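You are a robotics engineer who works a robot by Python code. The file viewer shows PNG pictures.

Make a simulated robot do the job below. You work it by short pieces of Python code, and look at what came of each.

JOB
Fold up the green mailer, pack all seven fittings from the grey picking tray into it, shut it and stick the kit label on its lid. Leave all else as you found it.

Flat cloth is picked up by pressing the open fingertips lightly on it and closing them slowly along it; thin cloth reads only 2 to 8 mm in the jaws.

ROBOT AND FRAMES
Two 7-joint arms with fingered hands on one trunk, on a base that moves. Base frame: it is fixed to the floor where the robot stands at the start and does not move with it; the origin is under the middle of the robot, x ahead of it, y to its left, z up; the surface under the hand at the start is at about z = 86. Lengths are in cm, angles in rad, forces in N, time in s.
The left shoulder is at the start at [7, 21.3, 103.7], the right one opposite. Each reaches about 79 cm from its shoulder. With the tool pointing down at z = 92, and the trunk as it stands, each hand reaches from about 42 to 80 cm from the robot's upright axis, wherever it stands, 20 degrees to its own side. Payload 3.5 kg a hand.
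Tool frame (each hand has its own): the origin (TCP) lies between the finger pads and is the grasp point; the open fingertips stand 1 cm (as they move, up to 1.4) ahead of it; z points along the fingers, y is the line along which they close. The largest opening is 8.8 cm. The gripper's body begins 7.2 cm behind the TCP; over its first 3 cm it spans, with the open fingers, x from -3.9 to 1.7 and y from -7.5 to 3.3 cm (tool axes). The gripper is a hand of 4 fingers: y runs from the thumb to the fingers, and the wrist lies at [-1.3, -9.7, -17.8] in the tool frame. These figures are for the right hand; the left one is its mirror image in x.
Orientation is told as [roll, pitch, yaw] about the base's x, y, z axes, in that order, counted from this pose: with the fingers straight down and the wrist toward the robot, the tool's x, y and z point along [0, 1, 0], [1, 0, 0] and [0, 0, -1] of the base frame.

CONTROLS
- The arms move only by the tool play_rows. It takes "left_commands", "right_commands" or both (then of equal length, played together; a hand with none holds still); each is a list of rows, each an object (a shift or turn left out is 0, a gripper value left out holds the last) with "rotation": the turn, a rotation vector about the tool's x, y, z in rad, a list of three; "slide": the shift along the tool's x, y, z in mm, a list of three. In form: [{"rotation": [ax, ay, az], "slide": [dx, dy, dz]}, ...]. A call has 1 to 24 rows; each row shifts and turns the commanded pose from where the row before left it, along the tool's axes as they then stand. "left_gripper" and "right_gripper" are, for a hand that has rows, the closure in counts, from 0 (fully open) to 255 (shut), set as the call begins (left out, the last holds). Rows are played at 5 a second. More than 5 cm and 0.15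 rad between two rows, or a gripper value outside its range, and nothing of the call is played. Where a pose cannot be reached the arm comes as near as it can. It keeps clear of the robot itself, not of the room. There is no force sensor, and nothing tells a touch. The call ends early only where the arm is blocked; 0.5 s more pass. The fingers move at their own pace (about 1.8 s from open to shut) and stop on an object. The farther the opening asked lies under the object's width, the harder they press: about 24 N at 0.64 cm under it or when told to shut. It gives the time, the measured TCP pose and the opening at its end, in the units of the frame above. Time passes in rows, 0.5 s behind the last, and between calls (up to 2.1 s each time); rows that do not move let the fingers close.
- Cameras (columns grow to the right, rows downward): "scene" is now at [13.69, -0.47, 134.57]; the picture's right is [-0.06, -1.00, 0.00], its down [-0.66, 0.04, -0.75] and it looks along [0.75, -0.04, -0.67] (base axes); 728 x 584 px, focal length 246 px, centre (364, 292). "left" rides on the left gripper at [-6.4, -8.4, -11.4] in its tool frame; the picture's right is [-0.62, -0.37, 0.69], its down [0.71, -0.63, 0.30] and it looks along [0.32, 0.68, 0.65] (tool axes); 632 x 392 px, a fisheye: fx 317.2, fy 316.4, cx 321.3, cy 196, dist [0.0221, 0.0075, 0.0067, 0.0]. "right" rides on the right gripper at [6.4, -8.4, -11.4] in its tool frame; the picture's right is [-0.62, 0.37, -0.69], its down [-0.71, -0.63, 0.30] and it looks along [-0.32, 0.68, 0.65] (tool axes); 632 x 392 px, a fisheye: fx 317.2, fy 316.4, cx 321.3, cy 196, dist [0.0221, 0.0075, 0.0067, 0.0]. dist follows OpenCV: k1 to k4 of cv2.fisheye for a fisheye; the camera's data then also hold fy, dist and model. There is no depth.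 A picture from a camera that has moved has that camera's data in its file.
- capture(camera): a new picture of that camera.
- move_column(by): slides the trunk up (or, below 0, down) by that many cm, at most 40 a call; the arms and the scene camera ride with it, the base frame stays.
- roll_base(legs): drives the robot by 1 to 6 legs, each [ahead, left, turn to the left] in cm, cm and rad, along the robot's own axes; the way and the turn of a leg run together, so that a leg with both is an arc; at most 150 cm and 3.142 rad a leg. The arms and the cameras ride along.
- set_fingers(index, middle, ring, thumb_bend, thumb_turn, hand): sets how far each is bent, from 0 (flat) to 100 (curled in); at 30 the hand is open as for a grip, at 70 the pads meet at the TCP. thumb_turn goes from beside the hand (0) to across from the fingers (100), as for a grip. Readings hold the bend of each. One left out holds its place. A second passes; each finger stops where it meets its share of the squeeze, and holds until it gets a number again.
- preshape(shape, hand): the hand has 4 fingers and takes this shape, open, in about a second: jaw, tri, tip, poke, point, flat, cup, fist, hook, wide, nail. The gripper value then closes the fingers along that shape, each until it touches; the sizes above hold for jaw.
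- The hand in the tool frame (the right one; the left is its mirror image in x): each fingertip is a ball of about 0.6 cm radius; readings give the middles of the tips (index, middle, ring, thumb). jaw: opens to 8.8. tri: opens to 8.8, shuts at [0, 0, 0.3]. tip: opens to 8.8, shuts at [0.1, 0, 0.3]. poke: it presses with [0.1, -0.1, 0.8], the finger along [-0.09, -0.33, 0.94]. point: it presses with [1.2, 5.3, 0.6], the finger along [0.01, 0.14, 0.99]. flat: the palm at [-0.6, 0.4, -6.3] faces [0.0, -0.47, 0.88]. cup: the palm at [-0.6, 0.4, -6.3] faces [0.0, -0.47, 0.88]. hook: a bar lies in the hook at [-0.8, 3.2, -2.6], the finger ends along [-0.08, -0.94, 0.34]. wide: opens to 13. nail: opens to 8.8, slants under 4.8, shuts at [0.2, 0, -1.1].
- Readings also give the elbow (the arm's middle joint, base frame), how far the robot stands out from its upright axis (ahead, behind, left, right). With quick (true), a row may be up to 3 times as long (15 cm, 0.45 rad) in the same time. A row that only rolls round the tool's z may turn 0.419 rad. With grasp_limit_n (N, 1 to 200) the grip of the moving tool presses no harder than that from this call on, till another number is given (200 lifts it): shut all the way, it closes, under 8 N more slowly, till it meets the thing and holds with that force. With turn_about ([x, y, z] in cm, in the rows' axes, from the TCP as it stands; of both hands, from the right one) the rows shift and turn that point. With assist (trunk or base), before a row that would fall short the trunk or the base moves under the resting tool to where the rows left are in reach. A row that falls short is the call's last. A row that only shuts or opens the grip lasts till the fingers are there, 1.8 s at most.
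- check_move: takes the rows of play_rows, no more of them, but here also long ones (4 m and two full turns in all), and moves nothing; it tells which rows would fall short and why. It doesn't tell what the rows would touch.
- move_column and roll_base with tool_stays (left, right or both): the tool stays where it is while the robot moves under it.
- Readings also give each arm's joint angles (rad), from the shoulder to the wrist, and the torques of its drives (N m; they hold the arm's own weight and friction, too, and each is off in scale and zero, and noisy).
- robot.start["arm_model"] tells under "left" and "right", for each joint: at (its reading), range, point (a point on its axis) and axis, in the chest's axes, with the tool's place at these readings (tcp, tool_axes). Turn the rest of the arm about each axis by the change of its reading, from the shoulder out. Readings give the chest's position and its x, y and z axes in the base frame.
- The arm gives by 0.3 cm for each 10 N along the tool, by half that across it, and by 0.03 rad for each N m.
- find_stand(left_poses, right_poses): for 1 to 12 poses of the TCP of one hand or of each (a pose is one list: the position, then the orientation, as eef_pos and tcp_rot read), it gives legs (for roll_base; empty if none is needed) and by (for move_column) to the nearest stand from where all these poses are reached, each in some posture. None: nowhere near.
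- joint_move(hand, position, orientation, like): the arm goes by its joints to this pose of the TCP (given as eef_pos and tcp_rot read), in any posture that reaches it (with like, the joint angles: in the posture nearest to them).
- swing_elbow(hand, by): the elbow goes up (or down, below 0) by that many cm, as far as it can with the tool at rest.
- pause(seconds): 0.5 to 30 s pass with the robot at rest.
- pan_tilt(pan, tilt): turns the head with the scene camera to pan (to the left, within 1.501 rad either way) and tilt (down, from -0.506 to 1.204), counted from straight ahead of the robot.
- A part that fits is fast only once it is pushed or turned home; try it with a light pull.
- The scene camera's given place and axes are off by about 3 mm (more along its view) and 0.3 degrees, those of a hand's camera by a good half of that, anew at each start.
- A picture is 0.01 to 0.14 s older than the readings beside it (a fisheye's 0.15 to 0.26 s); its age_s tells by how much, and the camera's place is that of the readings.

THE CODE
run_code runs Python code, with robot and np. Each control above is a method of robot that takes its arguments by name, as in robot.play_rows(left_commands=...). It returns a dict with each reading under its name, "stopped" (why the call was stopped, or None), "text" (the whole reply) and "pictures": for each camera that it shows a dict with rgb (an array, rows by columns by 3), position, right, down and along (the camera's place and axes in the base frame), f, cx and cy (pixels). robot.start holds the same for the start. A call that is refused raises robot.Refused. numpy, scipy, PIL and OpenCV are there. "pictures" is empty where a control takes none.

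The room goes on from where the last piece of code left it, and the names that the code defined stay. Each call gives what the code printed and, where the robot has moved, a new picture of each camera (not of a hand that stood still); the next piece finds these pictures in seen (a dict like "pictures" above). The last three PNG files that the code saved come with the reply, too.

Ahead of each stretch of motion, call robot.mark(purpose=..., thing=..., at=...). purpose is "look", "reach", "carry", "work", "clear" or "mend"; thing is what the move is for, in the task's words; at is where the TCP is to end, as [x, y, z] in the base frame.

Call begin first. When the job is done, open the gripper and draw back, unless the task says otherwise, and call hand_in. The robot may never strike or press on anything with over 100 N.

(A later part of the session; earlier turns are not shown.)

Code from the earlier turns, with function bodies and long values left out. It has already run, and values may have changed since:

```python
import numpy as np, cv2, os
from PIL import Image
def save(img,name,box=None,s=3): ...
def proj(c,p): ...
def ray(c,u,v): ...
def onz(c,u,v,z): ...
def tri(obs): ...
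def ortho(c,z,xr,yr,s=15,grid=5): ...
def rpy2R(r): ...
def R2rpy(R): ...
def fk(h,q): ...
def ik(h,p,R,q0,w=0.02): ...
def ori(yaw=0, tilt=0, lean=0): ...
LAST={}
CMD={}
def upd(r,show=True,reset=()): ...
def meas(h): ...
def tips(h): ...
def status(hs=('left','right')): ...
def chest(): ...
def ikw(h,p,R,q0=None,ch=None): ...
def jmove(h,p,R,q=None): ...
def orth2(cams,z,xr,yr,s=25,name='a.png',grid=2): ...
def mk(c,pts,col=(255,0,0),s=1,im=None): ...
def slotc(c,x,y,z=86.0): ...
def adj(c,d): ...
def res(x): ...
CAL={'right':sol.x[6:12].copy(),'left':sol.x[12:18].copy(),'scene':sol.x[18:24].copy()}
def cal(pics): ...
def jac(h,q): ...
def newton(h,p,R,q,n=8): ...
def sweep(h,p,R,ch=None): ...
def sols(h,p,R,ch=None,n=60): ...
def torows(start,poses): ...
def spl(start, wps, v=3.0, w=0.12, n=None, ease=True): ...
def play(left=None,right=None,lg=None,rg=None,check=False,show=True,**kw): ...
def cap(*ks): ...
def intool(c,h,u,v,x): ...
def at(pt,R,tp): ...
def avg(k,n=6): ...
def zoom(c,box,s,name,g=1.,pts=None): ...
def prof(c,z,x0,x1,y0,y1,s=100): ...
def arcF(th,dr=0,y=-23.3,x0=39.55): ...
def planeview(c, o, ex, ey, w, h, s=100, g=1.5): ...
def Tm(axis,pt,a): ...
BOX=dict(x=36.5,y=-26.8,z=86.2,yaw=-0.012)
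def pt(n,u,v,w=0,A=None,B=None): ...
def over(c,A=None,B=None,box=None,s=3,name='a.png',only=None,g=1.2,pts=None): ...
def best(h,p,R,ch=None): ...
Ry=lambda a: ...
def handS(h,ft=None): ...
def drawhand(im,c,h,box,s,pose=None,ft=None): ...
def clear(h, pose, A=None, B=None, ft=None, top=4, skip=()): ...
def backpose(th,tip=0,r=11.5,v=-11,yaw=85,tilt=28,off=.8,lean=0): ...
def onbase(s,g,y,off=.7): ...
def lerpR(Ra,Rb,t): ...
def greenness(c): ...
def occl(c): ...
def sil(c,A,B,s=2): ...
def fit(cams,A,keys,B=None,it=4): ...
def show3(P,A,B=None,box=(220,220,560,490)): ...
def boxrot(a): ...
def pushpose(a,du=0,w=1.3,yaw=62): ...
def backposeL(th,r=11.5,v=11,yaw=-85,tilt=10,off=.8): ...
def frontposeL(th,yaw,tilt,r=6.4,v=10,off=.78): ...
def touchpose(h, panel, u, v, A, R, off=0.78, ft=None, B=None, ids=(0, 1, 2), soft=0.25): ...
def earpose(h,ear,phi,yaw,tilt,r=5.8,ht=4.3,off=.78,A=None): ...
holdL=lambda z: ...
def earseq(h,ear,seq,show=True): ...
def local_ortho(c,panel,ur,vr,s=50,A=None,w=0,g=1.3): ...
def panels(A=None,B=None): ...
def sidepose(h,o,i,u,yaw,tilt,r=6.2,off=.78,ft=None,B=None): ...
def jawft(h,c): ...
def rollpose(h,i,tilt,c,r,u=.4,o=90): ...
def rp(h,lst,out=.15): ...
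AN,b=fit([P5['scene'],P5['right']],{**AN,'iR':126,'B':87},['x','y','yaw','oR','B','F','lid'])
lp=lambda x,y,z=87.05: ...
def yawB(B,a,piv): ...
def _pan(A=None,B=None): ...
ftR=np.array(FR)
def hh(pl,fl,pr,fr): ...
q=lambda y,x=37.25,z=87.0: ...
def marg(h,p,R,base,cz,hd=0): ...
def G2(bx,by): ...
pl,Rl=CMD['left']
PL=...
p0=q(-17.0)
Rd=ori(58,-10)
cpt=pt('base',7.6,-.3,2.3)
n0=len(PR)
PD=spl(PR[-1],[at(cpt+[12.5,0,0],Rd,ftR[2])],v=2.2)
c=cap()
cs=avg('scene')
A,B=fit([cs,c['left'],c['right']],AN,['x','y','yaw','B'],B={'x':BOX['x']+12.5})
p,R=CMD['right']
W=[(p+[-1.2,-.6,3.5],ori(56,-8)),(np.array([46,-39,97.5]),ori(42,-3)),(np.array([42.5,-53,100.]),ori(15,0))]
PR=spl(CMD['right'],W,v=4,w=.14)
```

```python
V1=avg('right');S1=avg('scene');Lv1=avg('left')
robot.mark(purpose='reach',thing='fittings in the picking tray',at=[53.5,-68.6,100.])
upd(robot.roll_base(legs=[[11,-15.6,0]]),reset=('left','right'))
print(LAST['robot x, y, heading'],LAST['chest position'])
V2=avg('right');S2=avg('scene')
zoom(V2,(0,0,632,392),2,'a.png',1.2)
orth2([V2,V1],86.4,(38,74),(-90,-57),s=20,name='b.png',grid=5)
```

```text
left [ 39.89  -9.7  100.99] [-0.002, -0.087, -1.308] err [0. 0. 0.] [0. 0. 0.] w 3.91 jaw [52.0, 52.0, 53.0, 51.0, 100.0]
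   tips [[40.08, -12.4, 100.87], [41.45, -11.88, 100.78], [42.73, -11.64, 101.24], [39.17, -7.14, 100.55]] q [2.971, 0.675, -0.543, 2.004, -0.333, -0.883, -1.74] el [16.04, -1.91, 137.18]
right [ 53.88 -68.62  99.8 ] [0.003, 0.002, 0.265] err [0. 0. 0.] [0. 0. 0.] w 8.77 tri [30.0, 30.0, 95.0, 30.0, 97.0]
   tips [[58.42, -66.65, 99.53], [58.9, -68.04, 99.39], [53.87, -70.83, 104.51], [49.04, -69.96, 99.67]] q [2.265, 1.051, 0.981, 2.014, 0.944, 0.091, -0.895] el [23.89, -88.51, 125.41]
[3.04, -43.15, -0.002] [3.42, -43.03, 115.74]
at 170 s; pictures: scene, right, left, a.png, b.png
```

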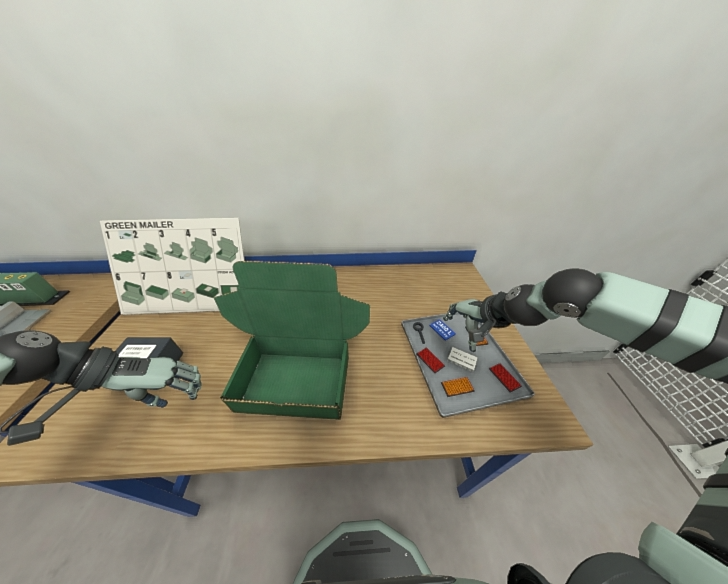

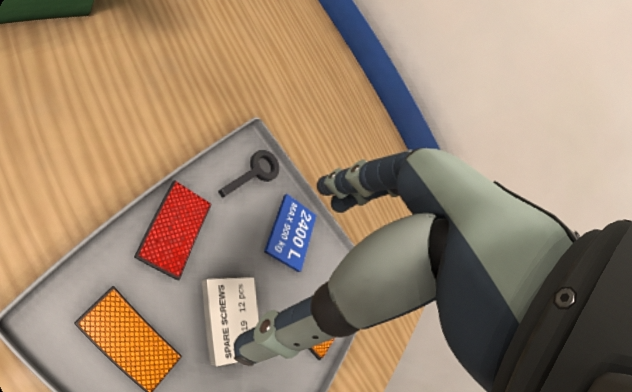

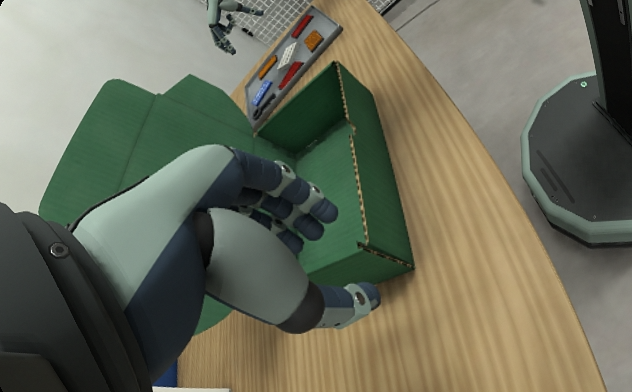

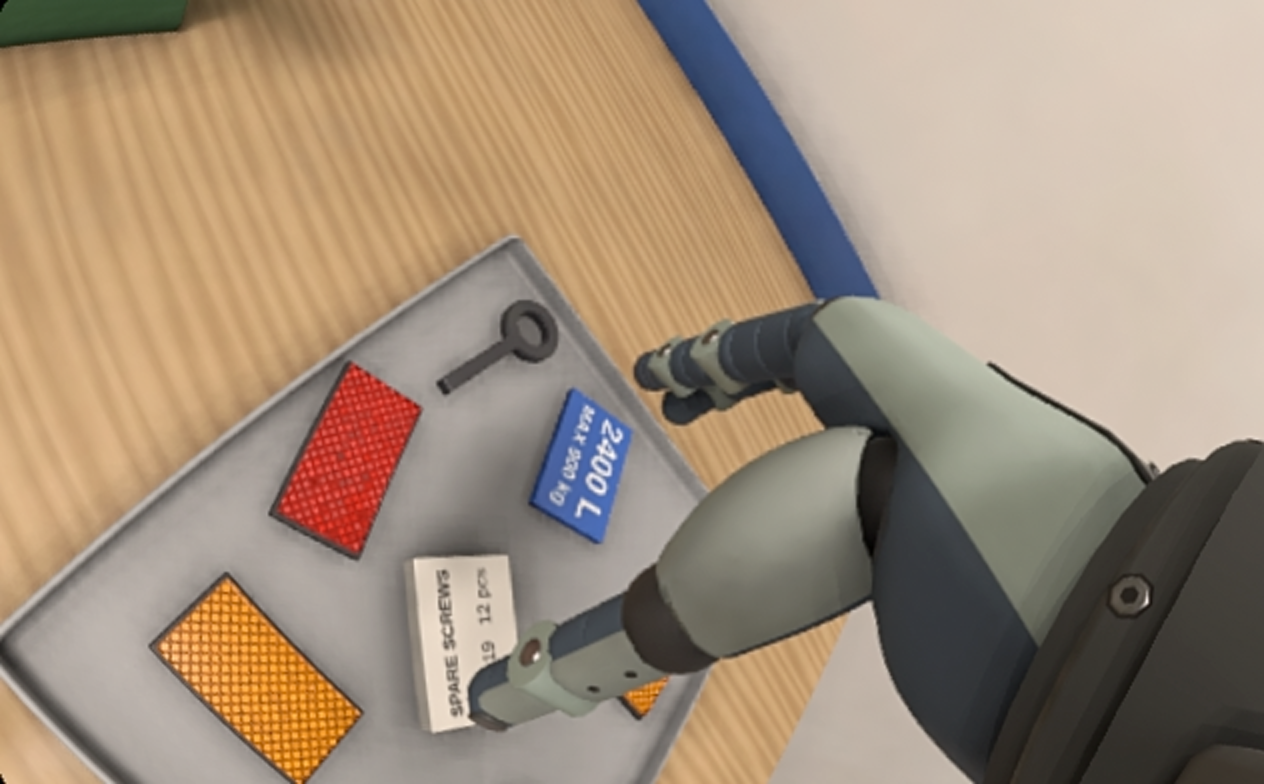

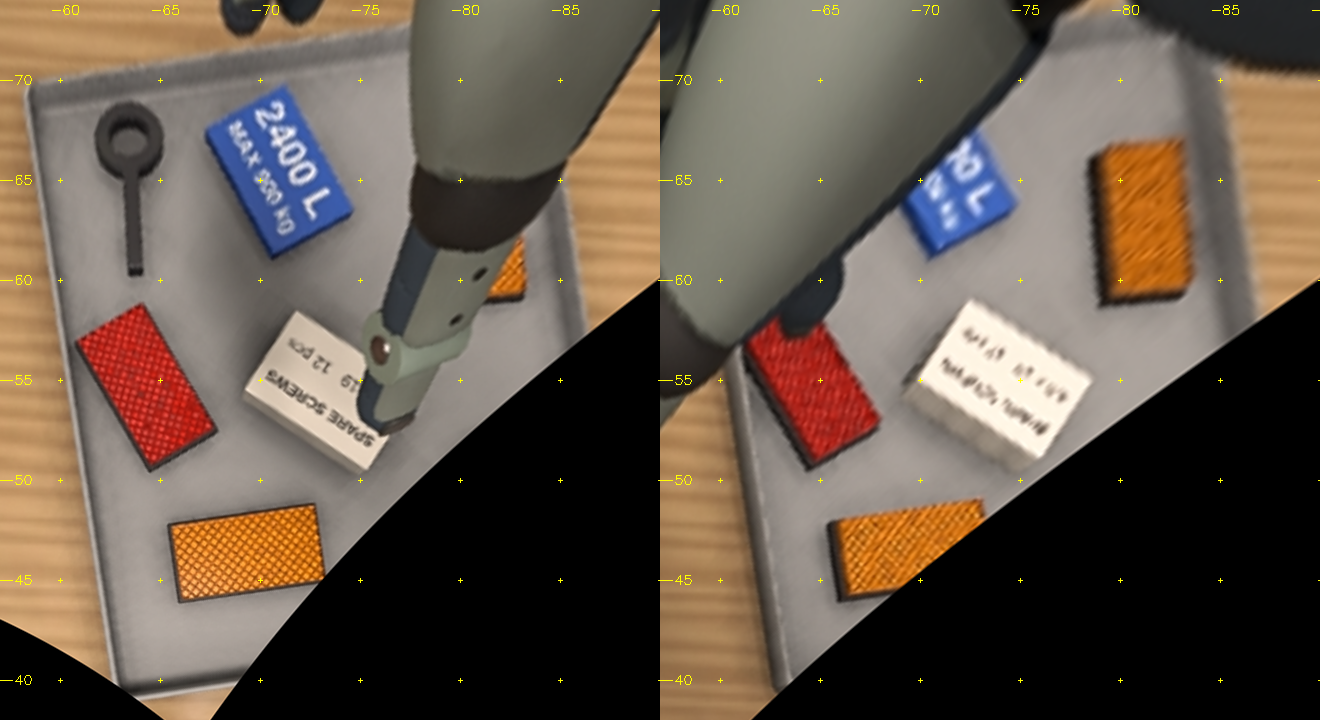

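```python
orth2([V2,V1],87.0,(42,61),(-80,-59),s=36,name='a.png',grid=2)
orth2([V2,S2],87.0,(58,72),(-79,-58),s=36,name='b.png',grid=2)
S2=avg('scene',16)
orth2([S2,V1],87.0,(41,69),(-90,-74),s=34,name='c.png',grid=2)
print(V1['position'],V2['position'],S2['position'])
```

```text
[ 32.83877241 -48.92321824 111.31134707] [ 44.07873597 -64.77328618 111.24138244] [ 16.83541346 -43.43050839 146.59024165]
at 170 s; pictures: a.png, b.png, c.png
```

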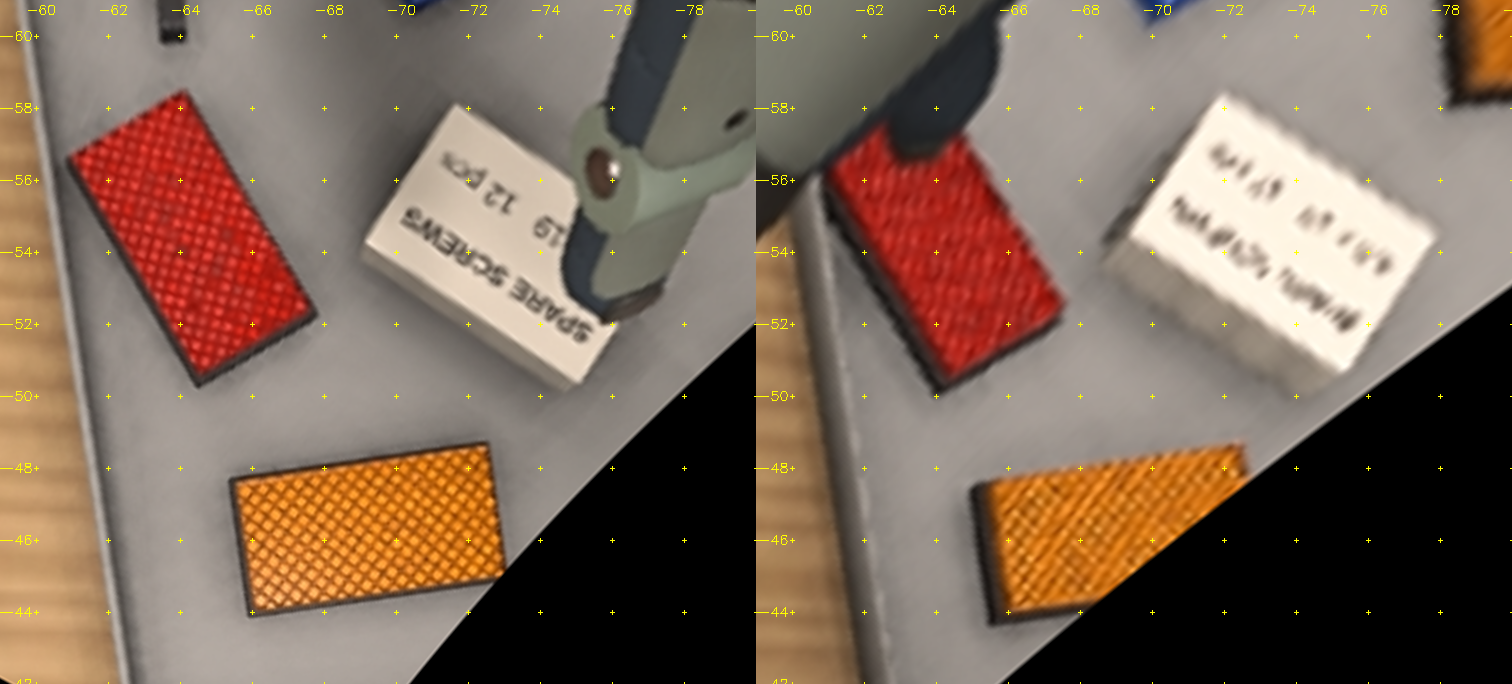

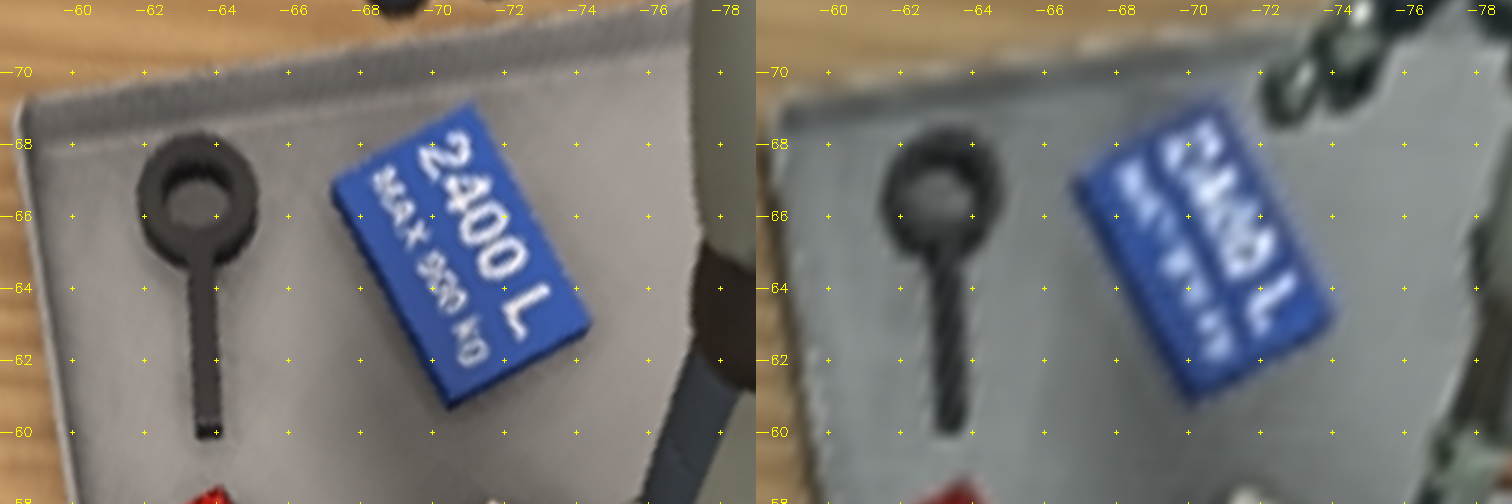

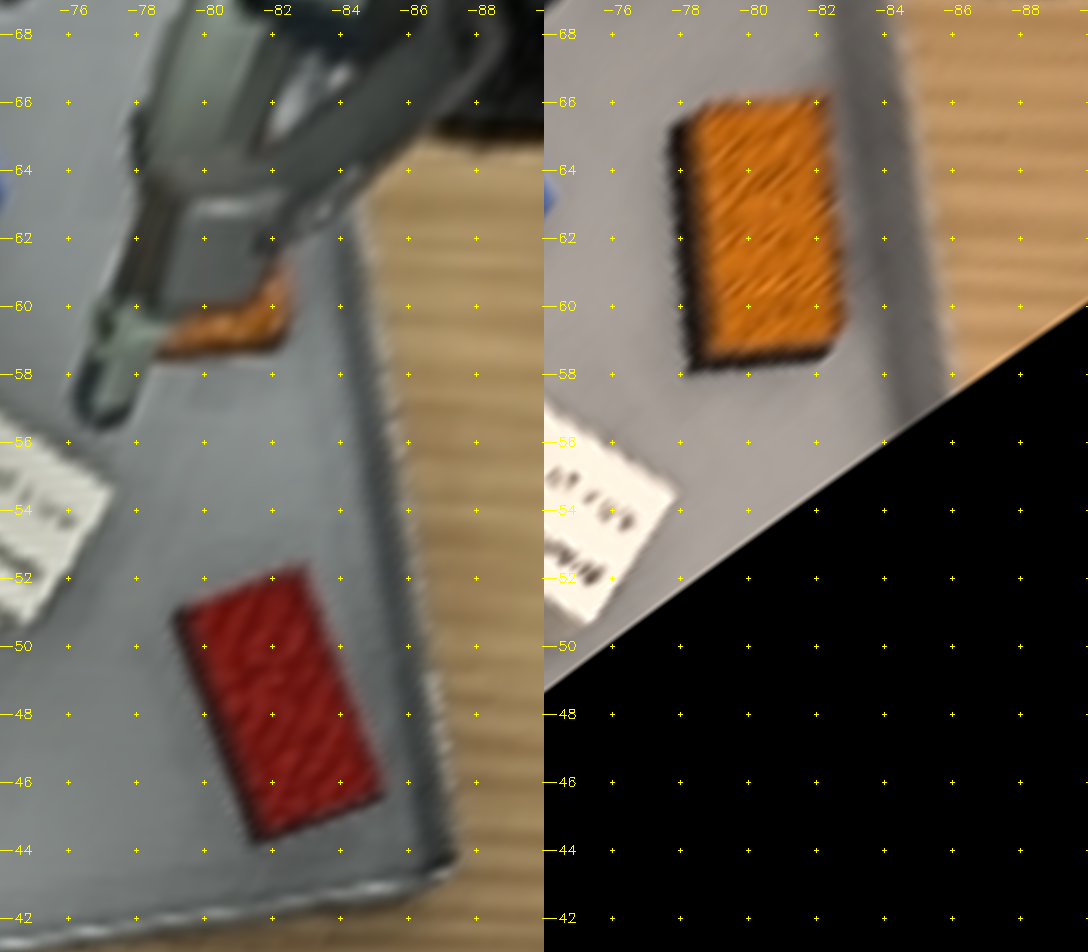

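```python
FL=86.3
IT={'o1':dict(c=(46.33,-69.2),a=98.5,L=7.25,W=3.8,h=.7),'r1':dict(c=(54.46,-64.33),a=30.6,L=7.2,W=3.8,h=.7),'sc':dict(c=(54.04,-73.19),a=56.6,L=7.05,W=4.5,h=1.2),
'pl':dict(c=(65.21,-70.89),a=28.6,L=6.95,W=4.5,h=.45),'o2':dict(c=(62.45,-80.55),a=3,L=7.25,W=3.8,h=.7),'r2':dict(c=(48.3,-82.55),a=18.5,L=7.25,W=3.8,h=.7)}
def corners(n,z=None):
    d=IT[n];a=np.radians(d['a']);e=np.array([np.cos(a),np.sin(a)]);f=np.array([-e[1],e[0]])
    return np.array([np.r_[np.array(d['c'])+i*e*d['L']/2+j*f*d['W']/2,FL+d['h'] if z is None else z] for i,j in ((1,1),(1,-1),(-1,-1),(-1,1))])
def itemview(n,cams,name='a.png',r=6.5,s=55):
    d=IT[n];x,y=d['c'];ims=[]
    for cc in cams:
        im=ortho(cc,FL+d['h'],(x-r,x+r),(y-r,y+r),s,1).copy()
        for p in corners(n): cv2.drawMarker(im,(int((y+r-p[1])*s),int((x+r-p[0])*s)),(0,255,255),cv2.MARKER_TILTED_CROSS,11,1)
        for p in tips('right'): cv2.circle(im,(int((y+r-p[1])*s),int((x+r-p[0])*s)),int(.6*s),(255,0,255),1)
        ims.append(im)
    Image.fromarray(np.hstack(ims)).save(name)
A,B=fit([S2,avg('left')],AN,['x','y','yaw','B'])
g=(np.array([*IT['o1']['c'],90.2]),ori(8.5))
PR=spl(CMD['right'],[(g[0]+[1.2,.1,3.5],ori(10)),g],v=3.2)
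robot.mark(purpose='reach',thing='orange reflector',at=[46.33,-69.2,87.5])
play(right=PR,rg=90,grasp_limit_n=12)
print(LAST['right_fingertips'])
V=avg('right');itemview('o1',[V,V2])
```

```text
{'x': 50.05, 'y': -27.34, 'yaw': -0.12, 'B': 87.1}
["right joints allow a turn about the tool's z of: [4.189, -3.316]"]
right [ 46.19 -69.12  90.21] [0.0, 0.002, 0.149] err [-0.14  0.08  0.01] [-0.     0.002  0.001] w 5.78 tri [44.0, 44.0, 95.0, 44.0, 99.0]
   tips [[49.41, -67.95, 89.83], [49.66, -69.28, 89.86], [45.92, -71.25, 94.82], [42.75, -69.52, 89.93]] q [2.138, 1.213, 0.829, 2.314, 0.85, 0.483, -0.798] el [21.44, -91.06, 120.44]
[[0.68, 3.36, 0.37], [-0.67, 3.41, 0.34], [-2.07, -0.59, -4.61], [0.11, -3.46, 0.29]]
at 171 s; pictures: scene, right, a.png
```

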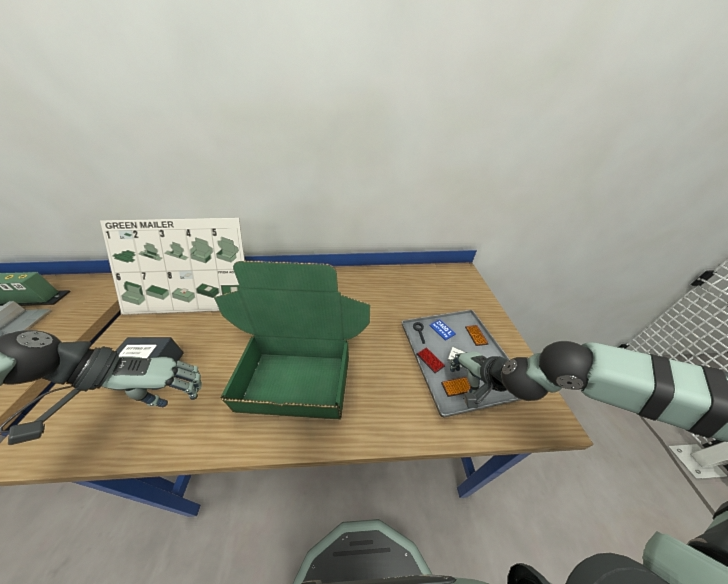

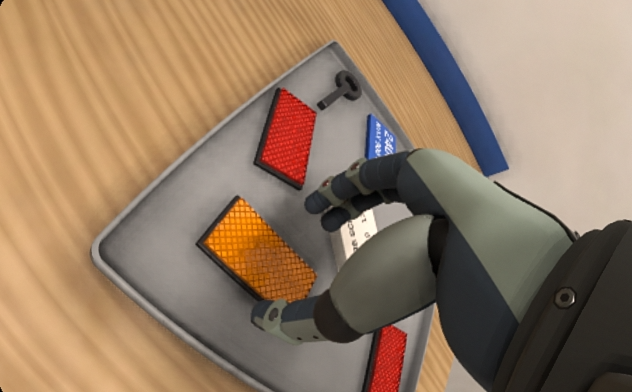

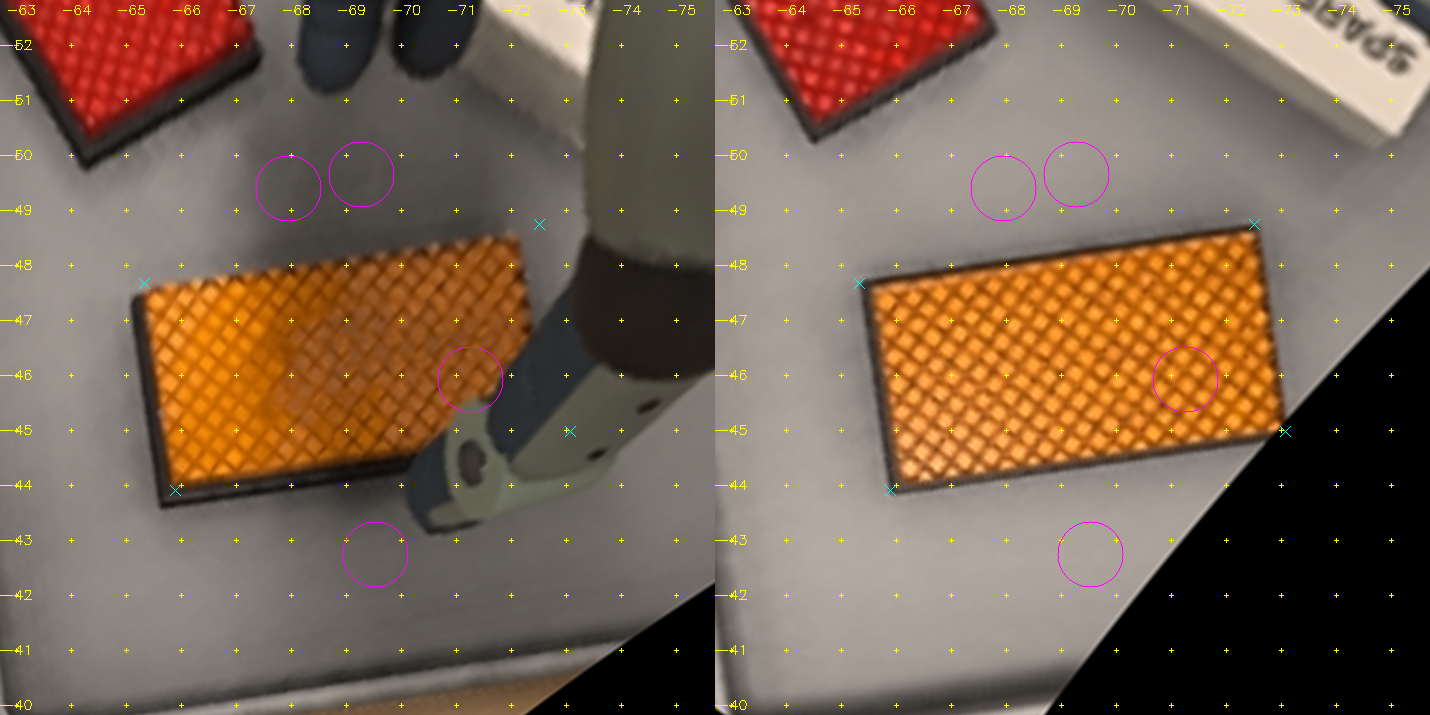

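```python
print(CAL,V['position'])
def rectfit(cc,n,col,z=None,r=6,s=40):
    d=IT[n];x,y=d['c'];z=FL+d['h'] if z is None else z
    im=cv2.GaussianBlur(ortho(cc,z,(x-r,x+r),(y-r,y+r),s,0).astype(np.float32),(0,0),1.5);R_,G_,B_=im[...,0],im[...,1],im[...,2]
    m={'o':(R_-B_>70)&(R_>1.25*G_),'r':(R_-G_>55)&(R_>2*G_),'b':(B_-R_>35),'w':(R_>195)&(B_>165)}[col].astype(np.uint8)
    m=cv2.morphologyEx(m,cv2.MORPH_CLOSE,np.ones((15,15),np.uint8));k,lab=cv2.connectedComponents(m)
    ids=lab[int((r-1.2)*s):int((r+1.2)*s),int((r-1.2)*s):int((r+1.2)*s)];ids=ids[ids>0]
    P=np.argwhere(lab==np.bincount(ids).argmax());P=np.c_[x+r-(P[:,0]+.5)/s,y+r-(P[:,1]+.5)/s].astype(np.float32)
    (cx,cy),(w,h),a=cv2.minAreaRect(P)
    if w<h: w,h,a=h,w,a+90
    return np.round([cx,cy,w,h,(a+45)%180-45],2)
for z in (87.0,86.7):
    print(z)
    for n,col in (('o1','o'),('r1','r')):
        for nm,cc in (('V',V),('V2',V2),('V1',V1),('S2',S2)): print(n,nm,rectfit(cc,n,col,z))
```

```text
{'right': array([-0.01154785, -0.00872995, -0.02552236, -0.0005993 ,  0.00014299,
       -0.00094623]), 'left': array([ 0.08258386,  0.00047933, -0.09461283,  0.0001813 ,  0.00205189,
       -0.00118039]), 'scene': array([-0.08187744, -0.01994848,  0.03706794,  0.00022684, -0.00030049,
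       -0.00144724])} [ 37.07076738 -63.93092242 101.4612767 ]
87.0
o1 V [ 46.25 -68.93   6.89   3.71  97.68]
o1 V2 [ 46.32 -69.3    7.12   3.73  98.18]
o1 V1 [ 46.33 -69.25   7.29   3.83  98.75]
o1 S2 [ 46.43 -68.99   7.01   3.73  98.45]
r1 V [ 54.28 -64.08   7.1    3.64  30.26]
r1 V2 [ 54.51 -64.32   7.11   3.72  30.41]
r1 V1 [ 54.41 -64.22   7.05   3.82  30.88]
r1 S2 [ 54.6  -64.02   6.94   3.61  30.55]
86.7
o1 V [ 46.44 -69.04   7.04   3.78  97.7 ]
o1 V2 [ 46.35 -69.36   7.21   3.78  98.29]
o1 V1 [ 46.49 -69.5    7.38   3.88  98.6 ]
o1 S2 [ 46.58 -69.12   7.05   3.75  98.3 ]
r1 V [ 54.64 -64.08   7.26   3.71  30.22]
r1 V2 [ 54.64 -64.31   7.2    3.76  30.42]
r1 V1 [ 54.68 -64.41   7.13   3.86  30.88]
r1 S2 [ 54.79 -64.12   6.97   3.63  30.55]
at 171 s; pictures: none, as the robot has not moved
```

```python
BOX.update(B);FL=86.2;yb=np.degrees(BOX['yaw'])
g=(np.array([46.38,-69.15,87.2]),ori(8.2))
robot.mark(purpose='reach',thing='orange reflector',at=[float(x) for x in g[0]])
play(right=[(g[0]+[0,0,1.4],g[1]),(g[0]+[0,0,.4],g[1]),g])
play(right=[g]*3,rg=255);print(LAST['right_fingertips'])
def carry(start,u,v,z,yaw,yaw0):
    tp=pt('base',u,v,0);tp[2]=z;Rt=ori(yaw);p=start[0];ym=lambda t:ori(yaw0+(yaw-yaw0)*t)
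    W=[(p+[0,0,2.6],start[1]),(np.array([p[0]*.5+47.5*.5,min(p[1]+9,-56),95.5]),ym(.25)),(np.array([47.3,-44,98]),ym(.6))]
    W+=[(np.r_[tp[0]-.6,tp[1]-(3.5 if v>0 else 1.8),95.5],ym(.97)),(tp+[0,0,3.6],Rt),(tp+[0,0,1.1],Rt)]
    return [(p+[0,0,.9],start[1])]+spl((p+[0,0,.9],start[1]),W,v=4.4,w=.14)+[(tp+[0,0,.3],Rt),(tp,Rt)]
PC=carry(g,0,6,87.32,90+yb,8.2);print(len(PC))
for x in PC[5:]: print(x[0].round(1),clear('right',x,AN,top=3,skip=('base',)),hh(CMD['left'],None,x,None)[0])
play(right=PC,check=True)
```

```text
["right joints allow a turn about the tool's z of: [4.189, -3.316]"]
right [ 46.27 -69.09  87.34] [-0.002, 0.0, 0.149] err [-0.11  0.06  0.14] [-0.002 -0.     0.006] w 5.78 tri [44.0, 45.0, 95.0, 44.0, 99.0]
   tips [[49.49, -67.92, 86.97], [49.76, -69.38, 87.06], [45.99, -71.22, 91.95], [42.83, -69.5, 87.05]] q [2.046, 1.201, 0.791, 2.281, 0.728, 0.552, -0.874] el [22.5, -90.99, 119.74]
["right joints allow a turn about the tool's z of: [4.189, -3.316]"]
right [ 46.27 -69.04  87.35] [-0.002, -0.001, 0.148] err [-0.11  0.11  0.15] [-0.002 -0.001  0.005] w 3.71 tri [51.0, 54.0, 95.0, 53.0, 100.0]
   tips [[48.76, -67.89, 86.96], [48.69, -69.42, 87.03], [45.99, -71.17, 91.96], [43.69, -69.37, 87.09]] q [2.046, 1.201, 0.792, 2.283, 0.726, 0.552, -0.876] el [22.5, -90.99, 119.74]
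[[0.77, 2.63, 0.39], [-0.73, 2.34, 0.32], [-2.07, -0.59, -4.61], [0.05, -2.6, 0.26]]
19
[ 47.  -56.7  96.4] index_tip/table:9.3 middle/dR+:9.5 index/dR+:9.7 40.3
[ 47.1 -52.9  97.1] middle/dR+:6.5 index/dR+:7.5 ring/dR+:7.9 36.2
[ 47.2 -48.7  97.7] ring/dR+:5.3 middle/dR+:5.4 index_tip/oR-:6.2 31.8
[ 47.3 -44.5  98. ] index_tip/oR-:2.9 index_tip/iR+:3.2 index/oR-:3.6 27.5
[ 47.6 -40.2  97.9] middle_tip/iR-:2.5 middle_tip/oR+:2.7 index_tip/iR-:2.9 23.2
[ 48.2 -35.8  97.6] thumb_tip/iR-:2.3 thumb_tip/oR+:2.5 thumb/iR-:3.0 19.1
[ 48.9 -31.7  97.1] thumb/iR-:4.8 thumb_tip/iR-:5.0 thumb/oR+:5.2 15.5
[ 49.6 -28.2  96.4] palm/lid+:5.3 flange/lid+:5.6 ring/lid+:5.6 12.7
[ 50.1 -25.3  95.7] wrist/tuck+:4.8 flange/lid+:4.9 wrist/lid+:5.1 10.7
[ 50.5 -22.9  94. ] middle/iL-:3.4 index/iL-:3.8 middle/oL+:3.8 9.4
[ 50.8 -21.4  91.2] middle/iL-:1.3 middle/oL+:1.8 index/iL-:2.0 9.4
[ 50.8 -21.4  88.4] middle/iL-:1.3 index_tip/table:1.4 middle/eBL+:1.7 10.5
[ 50.8 -21.4  87.6] index_tip/table:0.6 middle/iL-:1.3 middle/eBL+:1.7 10.9
[ 50.8 -21.4  87.3] index_tip/table:0.3 middle/iL-:1.3 middle/eBL+:1.7 11.0
every row is in reach
right fingertips at the last pose, as now bent (base frame): [[50.2, -18.7, 86.8], [51.6, -19.1, 86.9], [52.6, -22.2, 91.8], [50.3, -23.9, 86.9]]
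at 174 s; pictures: scene, right
```

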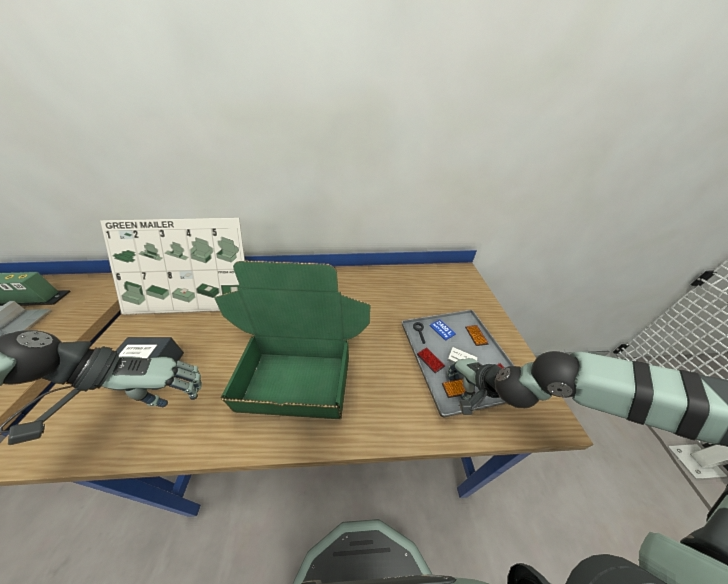

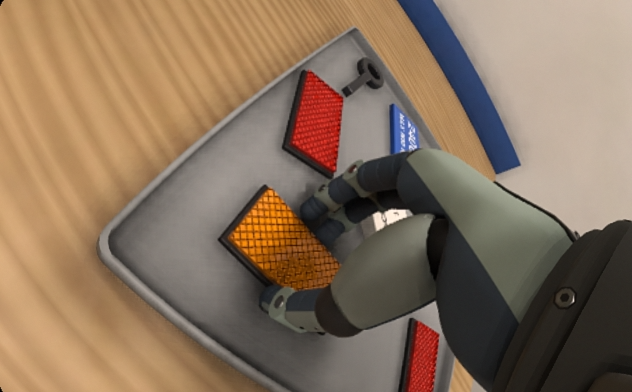

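```python
PC=carry(g,0,5.8,87.42,90+yb,8.2)
robot.mark(purpose='carry',thing='orange reflector',at=[float(x) for x in PC[-1][0]])
play(right=PC);print(LAST['right_fingertips'])
zoom(avg('left'),(200,60,440,300),4,'a.png',1.5)
```

```text
["right joints allow a turn about the tool's z of: [1.047, -0.349]"]
right [ 50.69 -21.56  87.38] [-0.001, 0.0, 1.449] err [-0.05  0.02 -0.04] [-0.    -0.001 -0.002] w 0.0 tri [71.0, 72.0, 100.0, 70.0, 100.0]
   tips [[50.15, -21.3, 87.06], [51.54, -21.45, 87.19], [52.71, -22.21, 92.91], [50.69, -21.68, 87.33]] q [1.723, -0.255, 1.042, 1.091, 0.428, -0.333, -1.372] el [37.79, -54.42, 118.33]
[[0.57, 0.19, 0.32], [-0.83, 0.21, 0.19], [-2.09, -0.4, -5.53], [-0.01, -0.12, 0.05]]
at 178 s; pictures: scene, right, a.png
```

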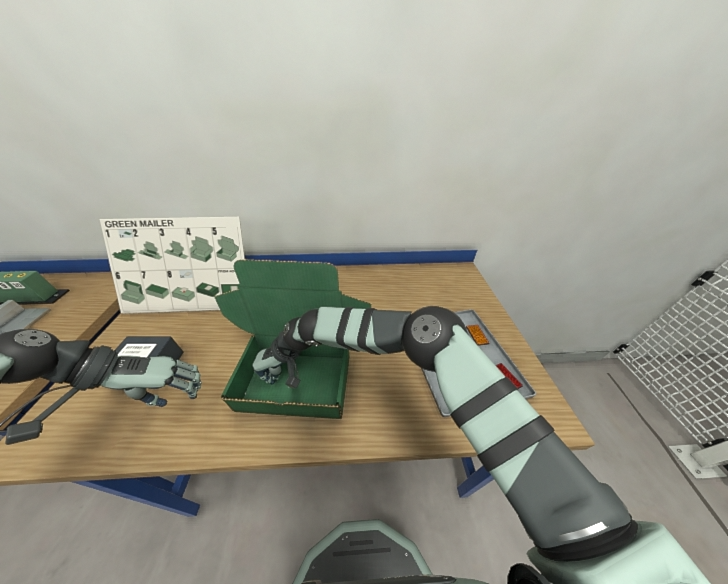

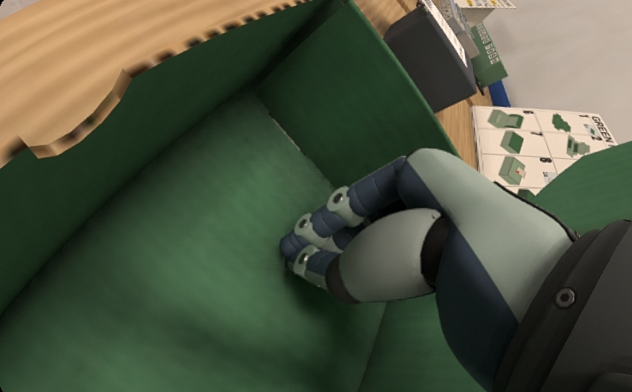

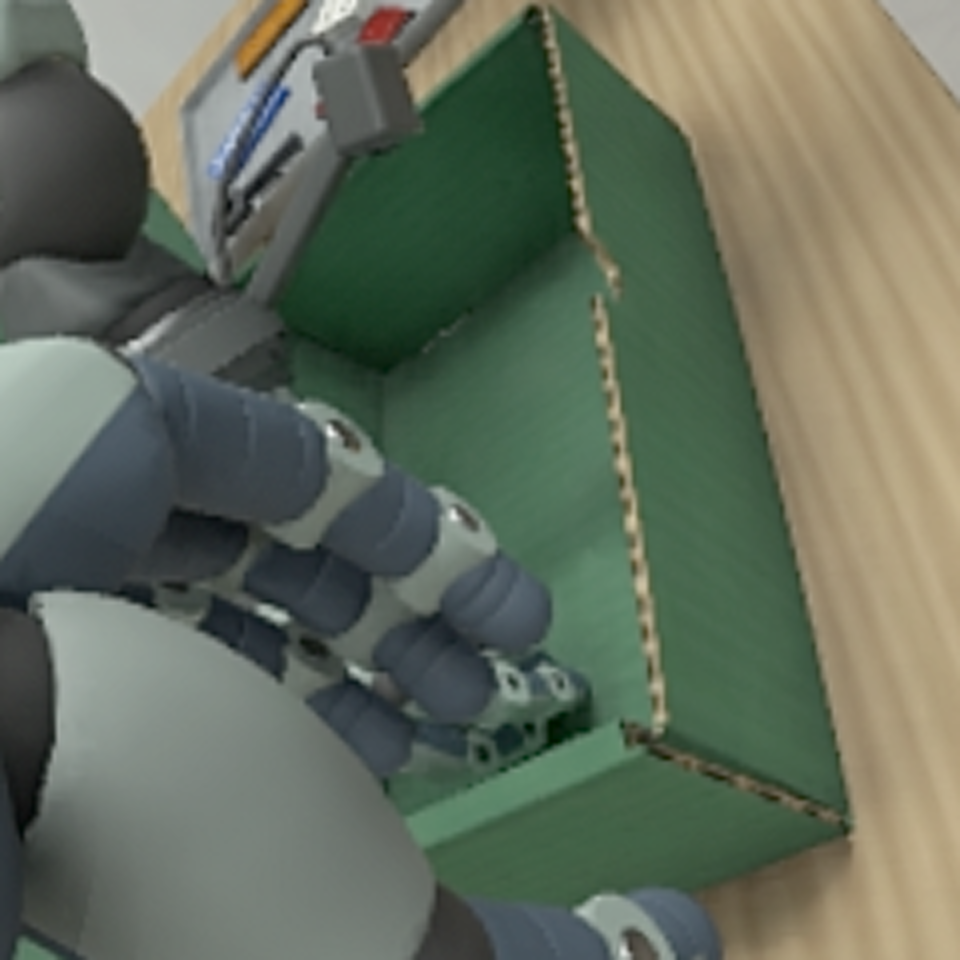

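```python
cl=avg('left');zoom(cl,(220,0,400,140),6,'a.png',1.3);zoom(avg('scene'),(300,280,600,480),3.6,'b.png',1.2)
```

```text
at 178 s; pictures: a.png, b.png
```

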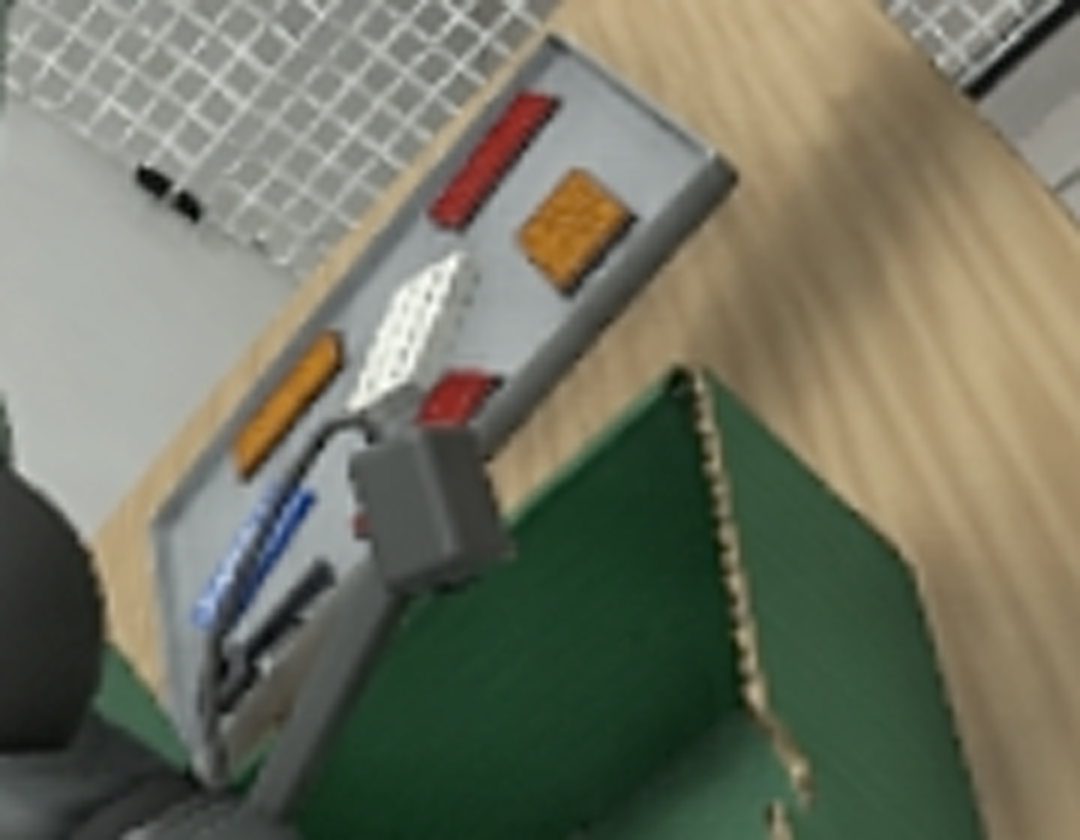

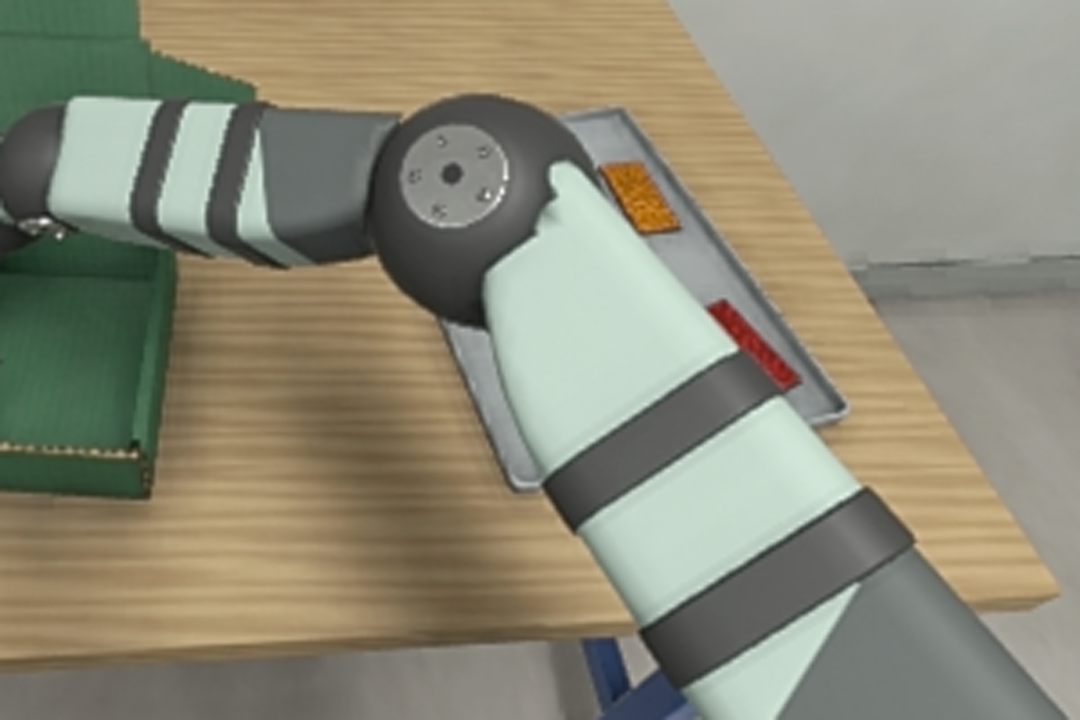

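```python
def back(start,g,yaw0,yaw1,zs=3.0):
    p=start[0];ym=lambda t:ori(yaw0+(yaw1-yaw0)*t);v=(np.linalg.inv(panels(AN)['base'][0])@np.r_[p,1])[1]
    W=[(p+[0,0,3.4],start[1]),(np.r_[p[0]-.6,p[1]-(3.5 if v>0 else 1.8),95.5],ym(.03)),(np.array([47.3,-44,97.6]),ym(.4))]
    W+=[(np.array([g[0]*.6+47.5*.4,min(g[1]+9,-56),95.5]),ym(.78)),(np.array([g[0],g[1],g[2]+zs]),ori(yaw1))]
    return spl(start,W,v=4.6,w=.145)
def wrench(h,t0):
    q=np.array(LAST[h+'_joint angles']);t,R_,pts,ax=fk(h,q);J=np.c_[np.cross(ax,(t-pts)/100),ax]
    return np.linalg.lstsq(J[:,:3],-(np.array(LAST[h+'_joint torques'])-t0),rcond=None)[0]
def tq(h,n=8):
    T=[]
    for _ in range(n):
        r=robot.capture(camera='left');T.append(r[h+'_joint torques'])
    return np.mean(T,0),np.std(T,0)
PB=back(CMD['right'],[46.38,-69.15,87.2],90+yb,8.2,1.6)
print(len(PB),min(float(clear('right',x,AN,top=1,skip=('base',)).split(':')[1]) for x in PB[1:]))
robot.mark(purpose='mend',thing='orange reflector',at=[float(x) for x in PB[-1][0]])
play(right=PB,rg=100);print(LAST['right_fingertips'])
T0=tq('right');print(T0)
V=avg('right');itemview('o1',[V]);print(rectfit(V,'o1','o',86.85),rectfit(V,'r1','r',86.85),rectfit(V,'r1','r',86.55))
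```

```text
15 1.8
["right joints allow a turn about the tool's z of: [4.189, -3.316]"]
right [ 46.25 -69.14  88.59] [0.001, 0.004, 0.147] err [-0.13  0.01 -0.21] [0.    0.004 0.004] w 5.36 tri [46.0, 46.0, 95.0, 45.0, 99.0]
   tips [[49.26, -67.93, 88.29], [49.59, -69.45, 88.29], [46.05, -71.31, 93.32], [42.87, -69.63, 88.27]] q [2.073, 1.216, 0.822, 2.295, 0.787, 0.518, -0.846] el [21.66, -91.11, 119.97]
[[0.76, 3.16, 0.29], [-0.8, 3.26, 0.29], [-2.11, -0.53, -4.73], [0.01, -3.41, 0.33]]
Traceback (most recent call last):
  File "code114", line 18, in <module>
    T0=tq('right');print(T0)
  File "code114", line 12, in tq
    r=robot.capture(camera='left');T.append(r[h+'_joint torques'])
                                            ~^^^^^^^^^^^^^^^^^^^^
KeyError: 'right_joint torques'
at 182 s; pictures: scene, right
```

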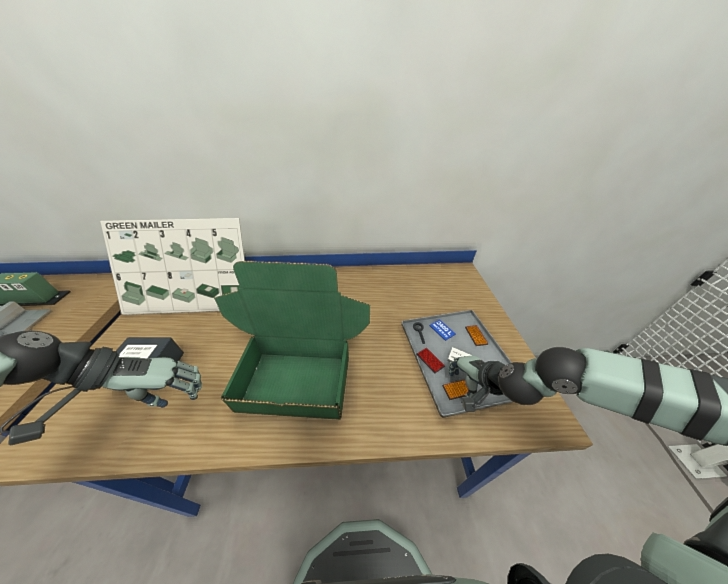

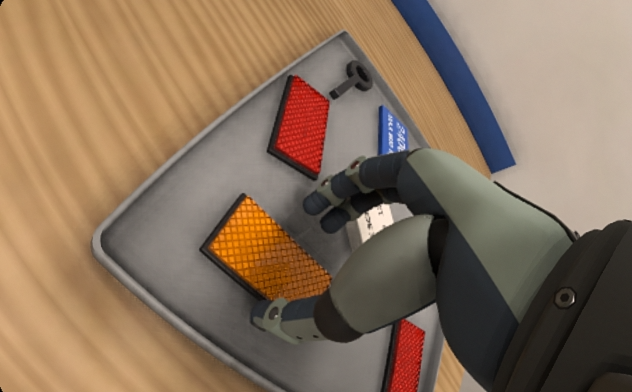

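```python
T0=np.array(LAST['right_joint torques']);print(T0)
V3=avg('right');itemview('o1',[V3]);print(rectfit(V3,'o1','o',86.85),rectfit(V3,'r1','r',86.85),rectfit(V3,'r1','r',86.55))
zoom(V3,(180,150,380,350),5,'b.png',1.4)
```

```text
[ 7.72 -3.81  6.46  1.01 -0.64  0.23  0.11]
[ 45.71 -69.14   7.09   3.78 100.3 ] [ 54.54 -63.99   7.28   3.73  30.39] [ 54.94 -63.99   7.46   3.81  30.45]
at 182 s; pictures: a.png, b.png
```

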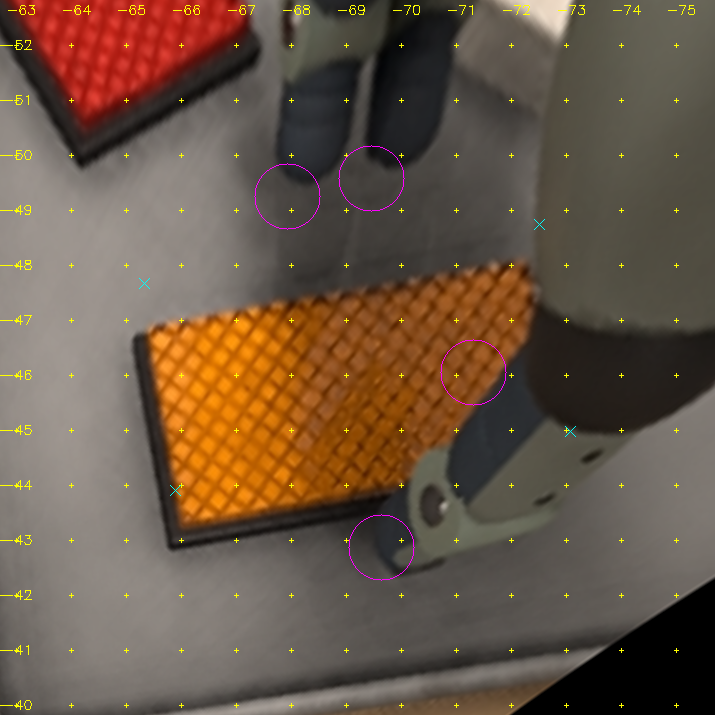

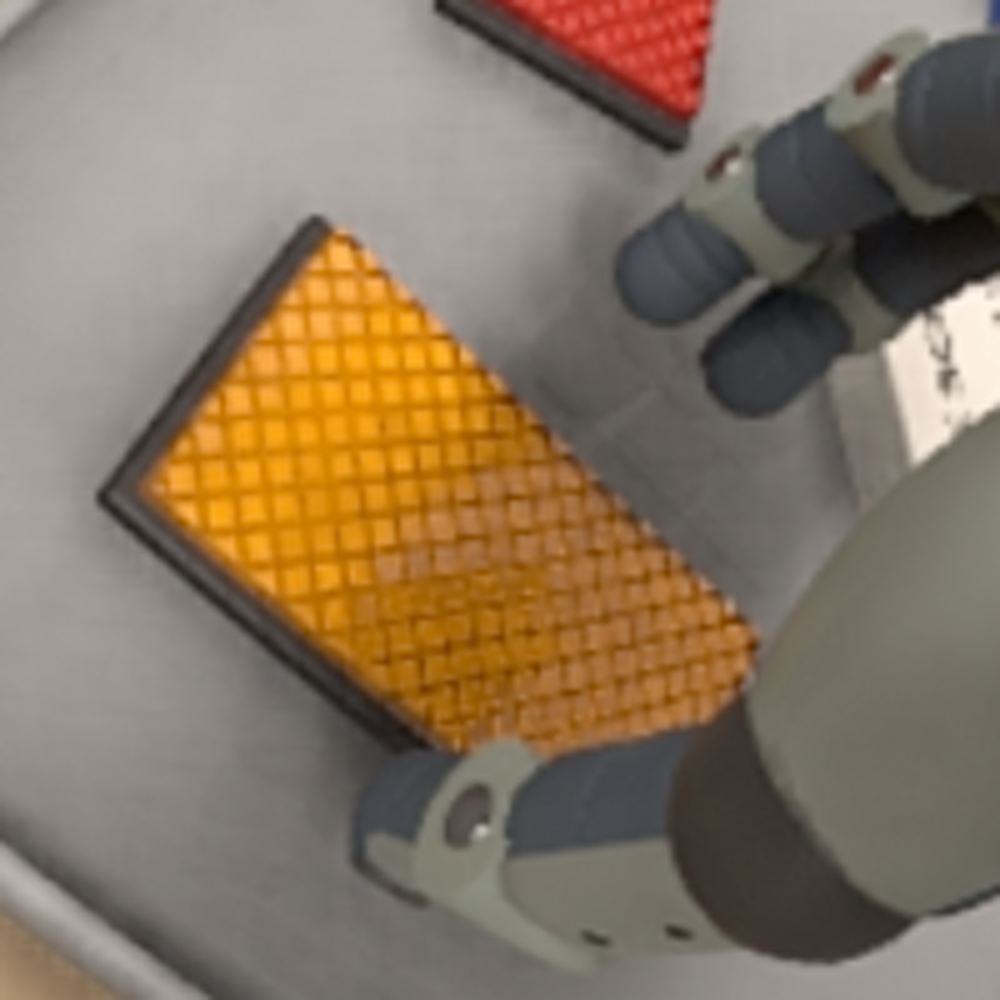

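```python
g=(np.array([45.8,-69.15,86.85]),ori(10))
robot.mark(purpose='mend',thing='orange reflector',at=[float(x) for x in g[0]])
play(right=[(g[0]+[0.05,0,1.1],g[1]),(g[0]+[0,0,.35],g[1]),g])
print(LAST['right_fingertips'],LAST['right_joint torques'],wrench('right',T0).round(1))
zoom(avg('right'),(180,150,380,350),5,'b.png',1.4)
```

```text
["right joints allow a turn about the tool's z of: [0.349, -3.316]"]
right [ 45.8  -69.01  87.37] [-0.004, -0.003, 0.173] err [0.   0.14 0.52] [-0.003 -0.004 -0.002] w 5.42 tri [46.0, 46.0, 95.0, 45.0, 100.0]
   tips [[48.78, -67.72, 87.09], [49.03, -69.31, 86.99], [45.62, -71.16, 92.11], [42.44, -69.59, 87.03]] q [2.032, 1.232, 0.801, 2.29, 0.712, 0.545, -0.932] el [21.82, -91.36, 119.32]
[[0.76, 3.16, 0.29], [-0.85, 3.13, 0.39], [-2.11, -0.53, -4.73], [0.01, -3.41, 0.33]] [5.03, -3.36, 3.18, 1.2, 0.2, -0.49, 0.08] [1.7 0.7 7.1]
at 183 s; pictures: scene, right, b.png
```

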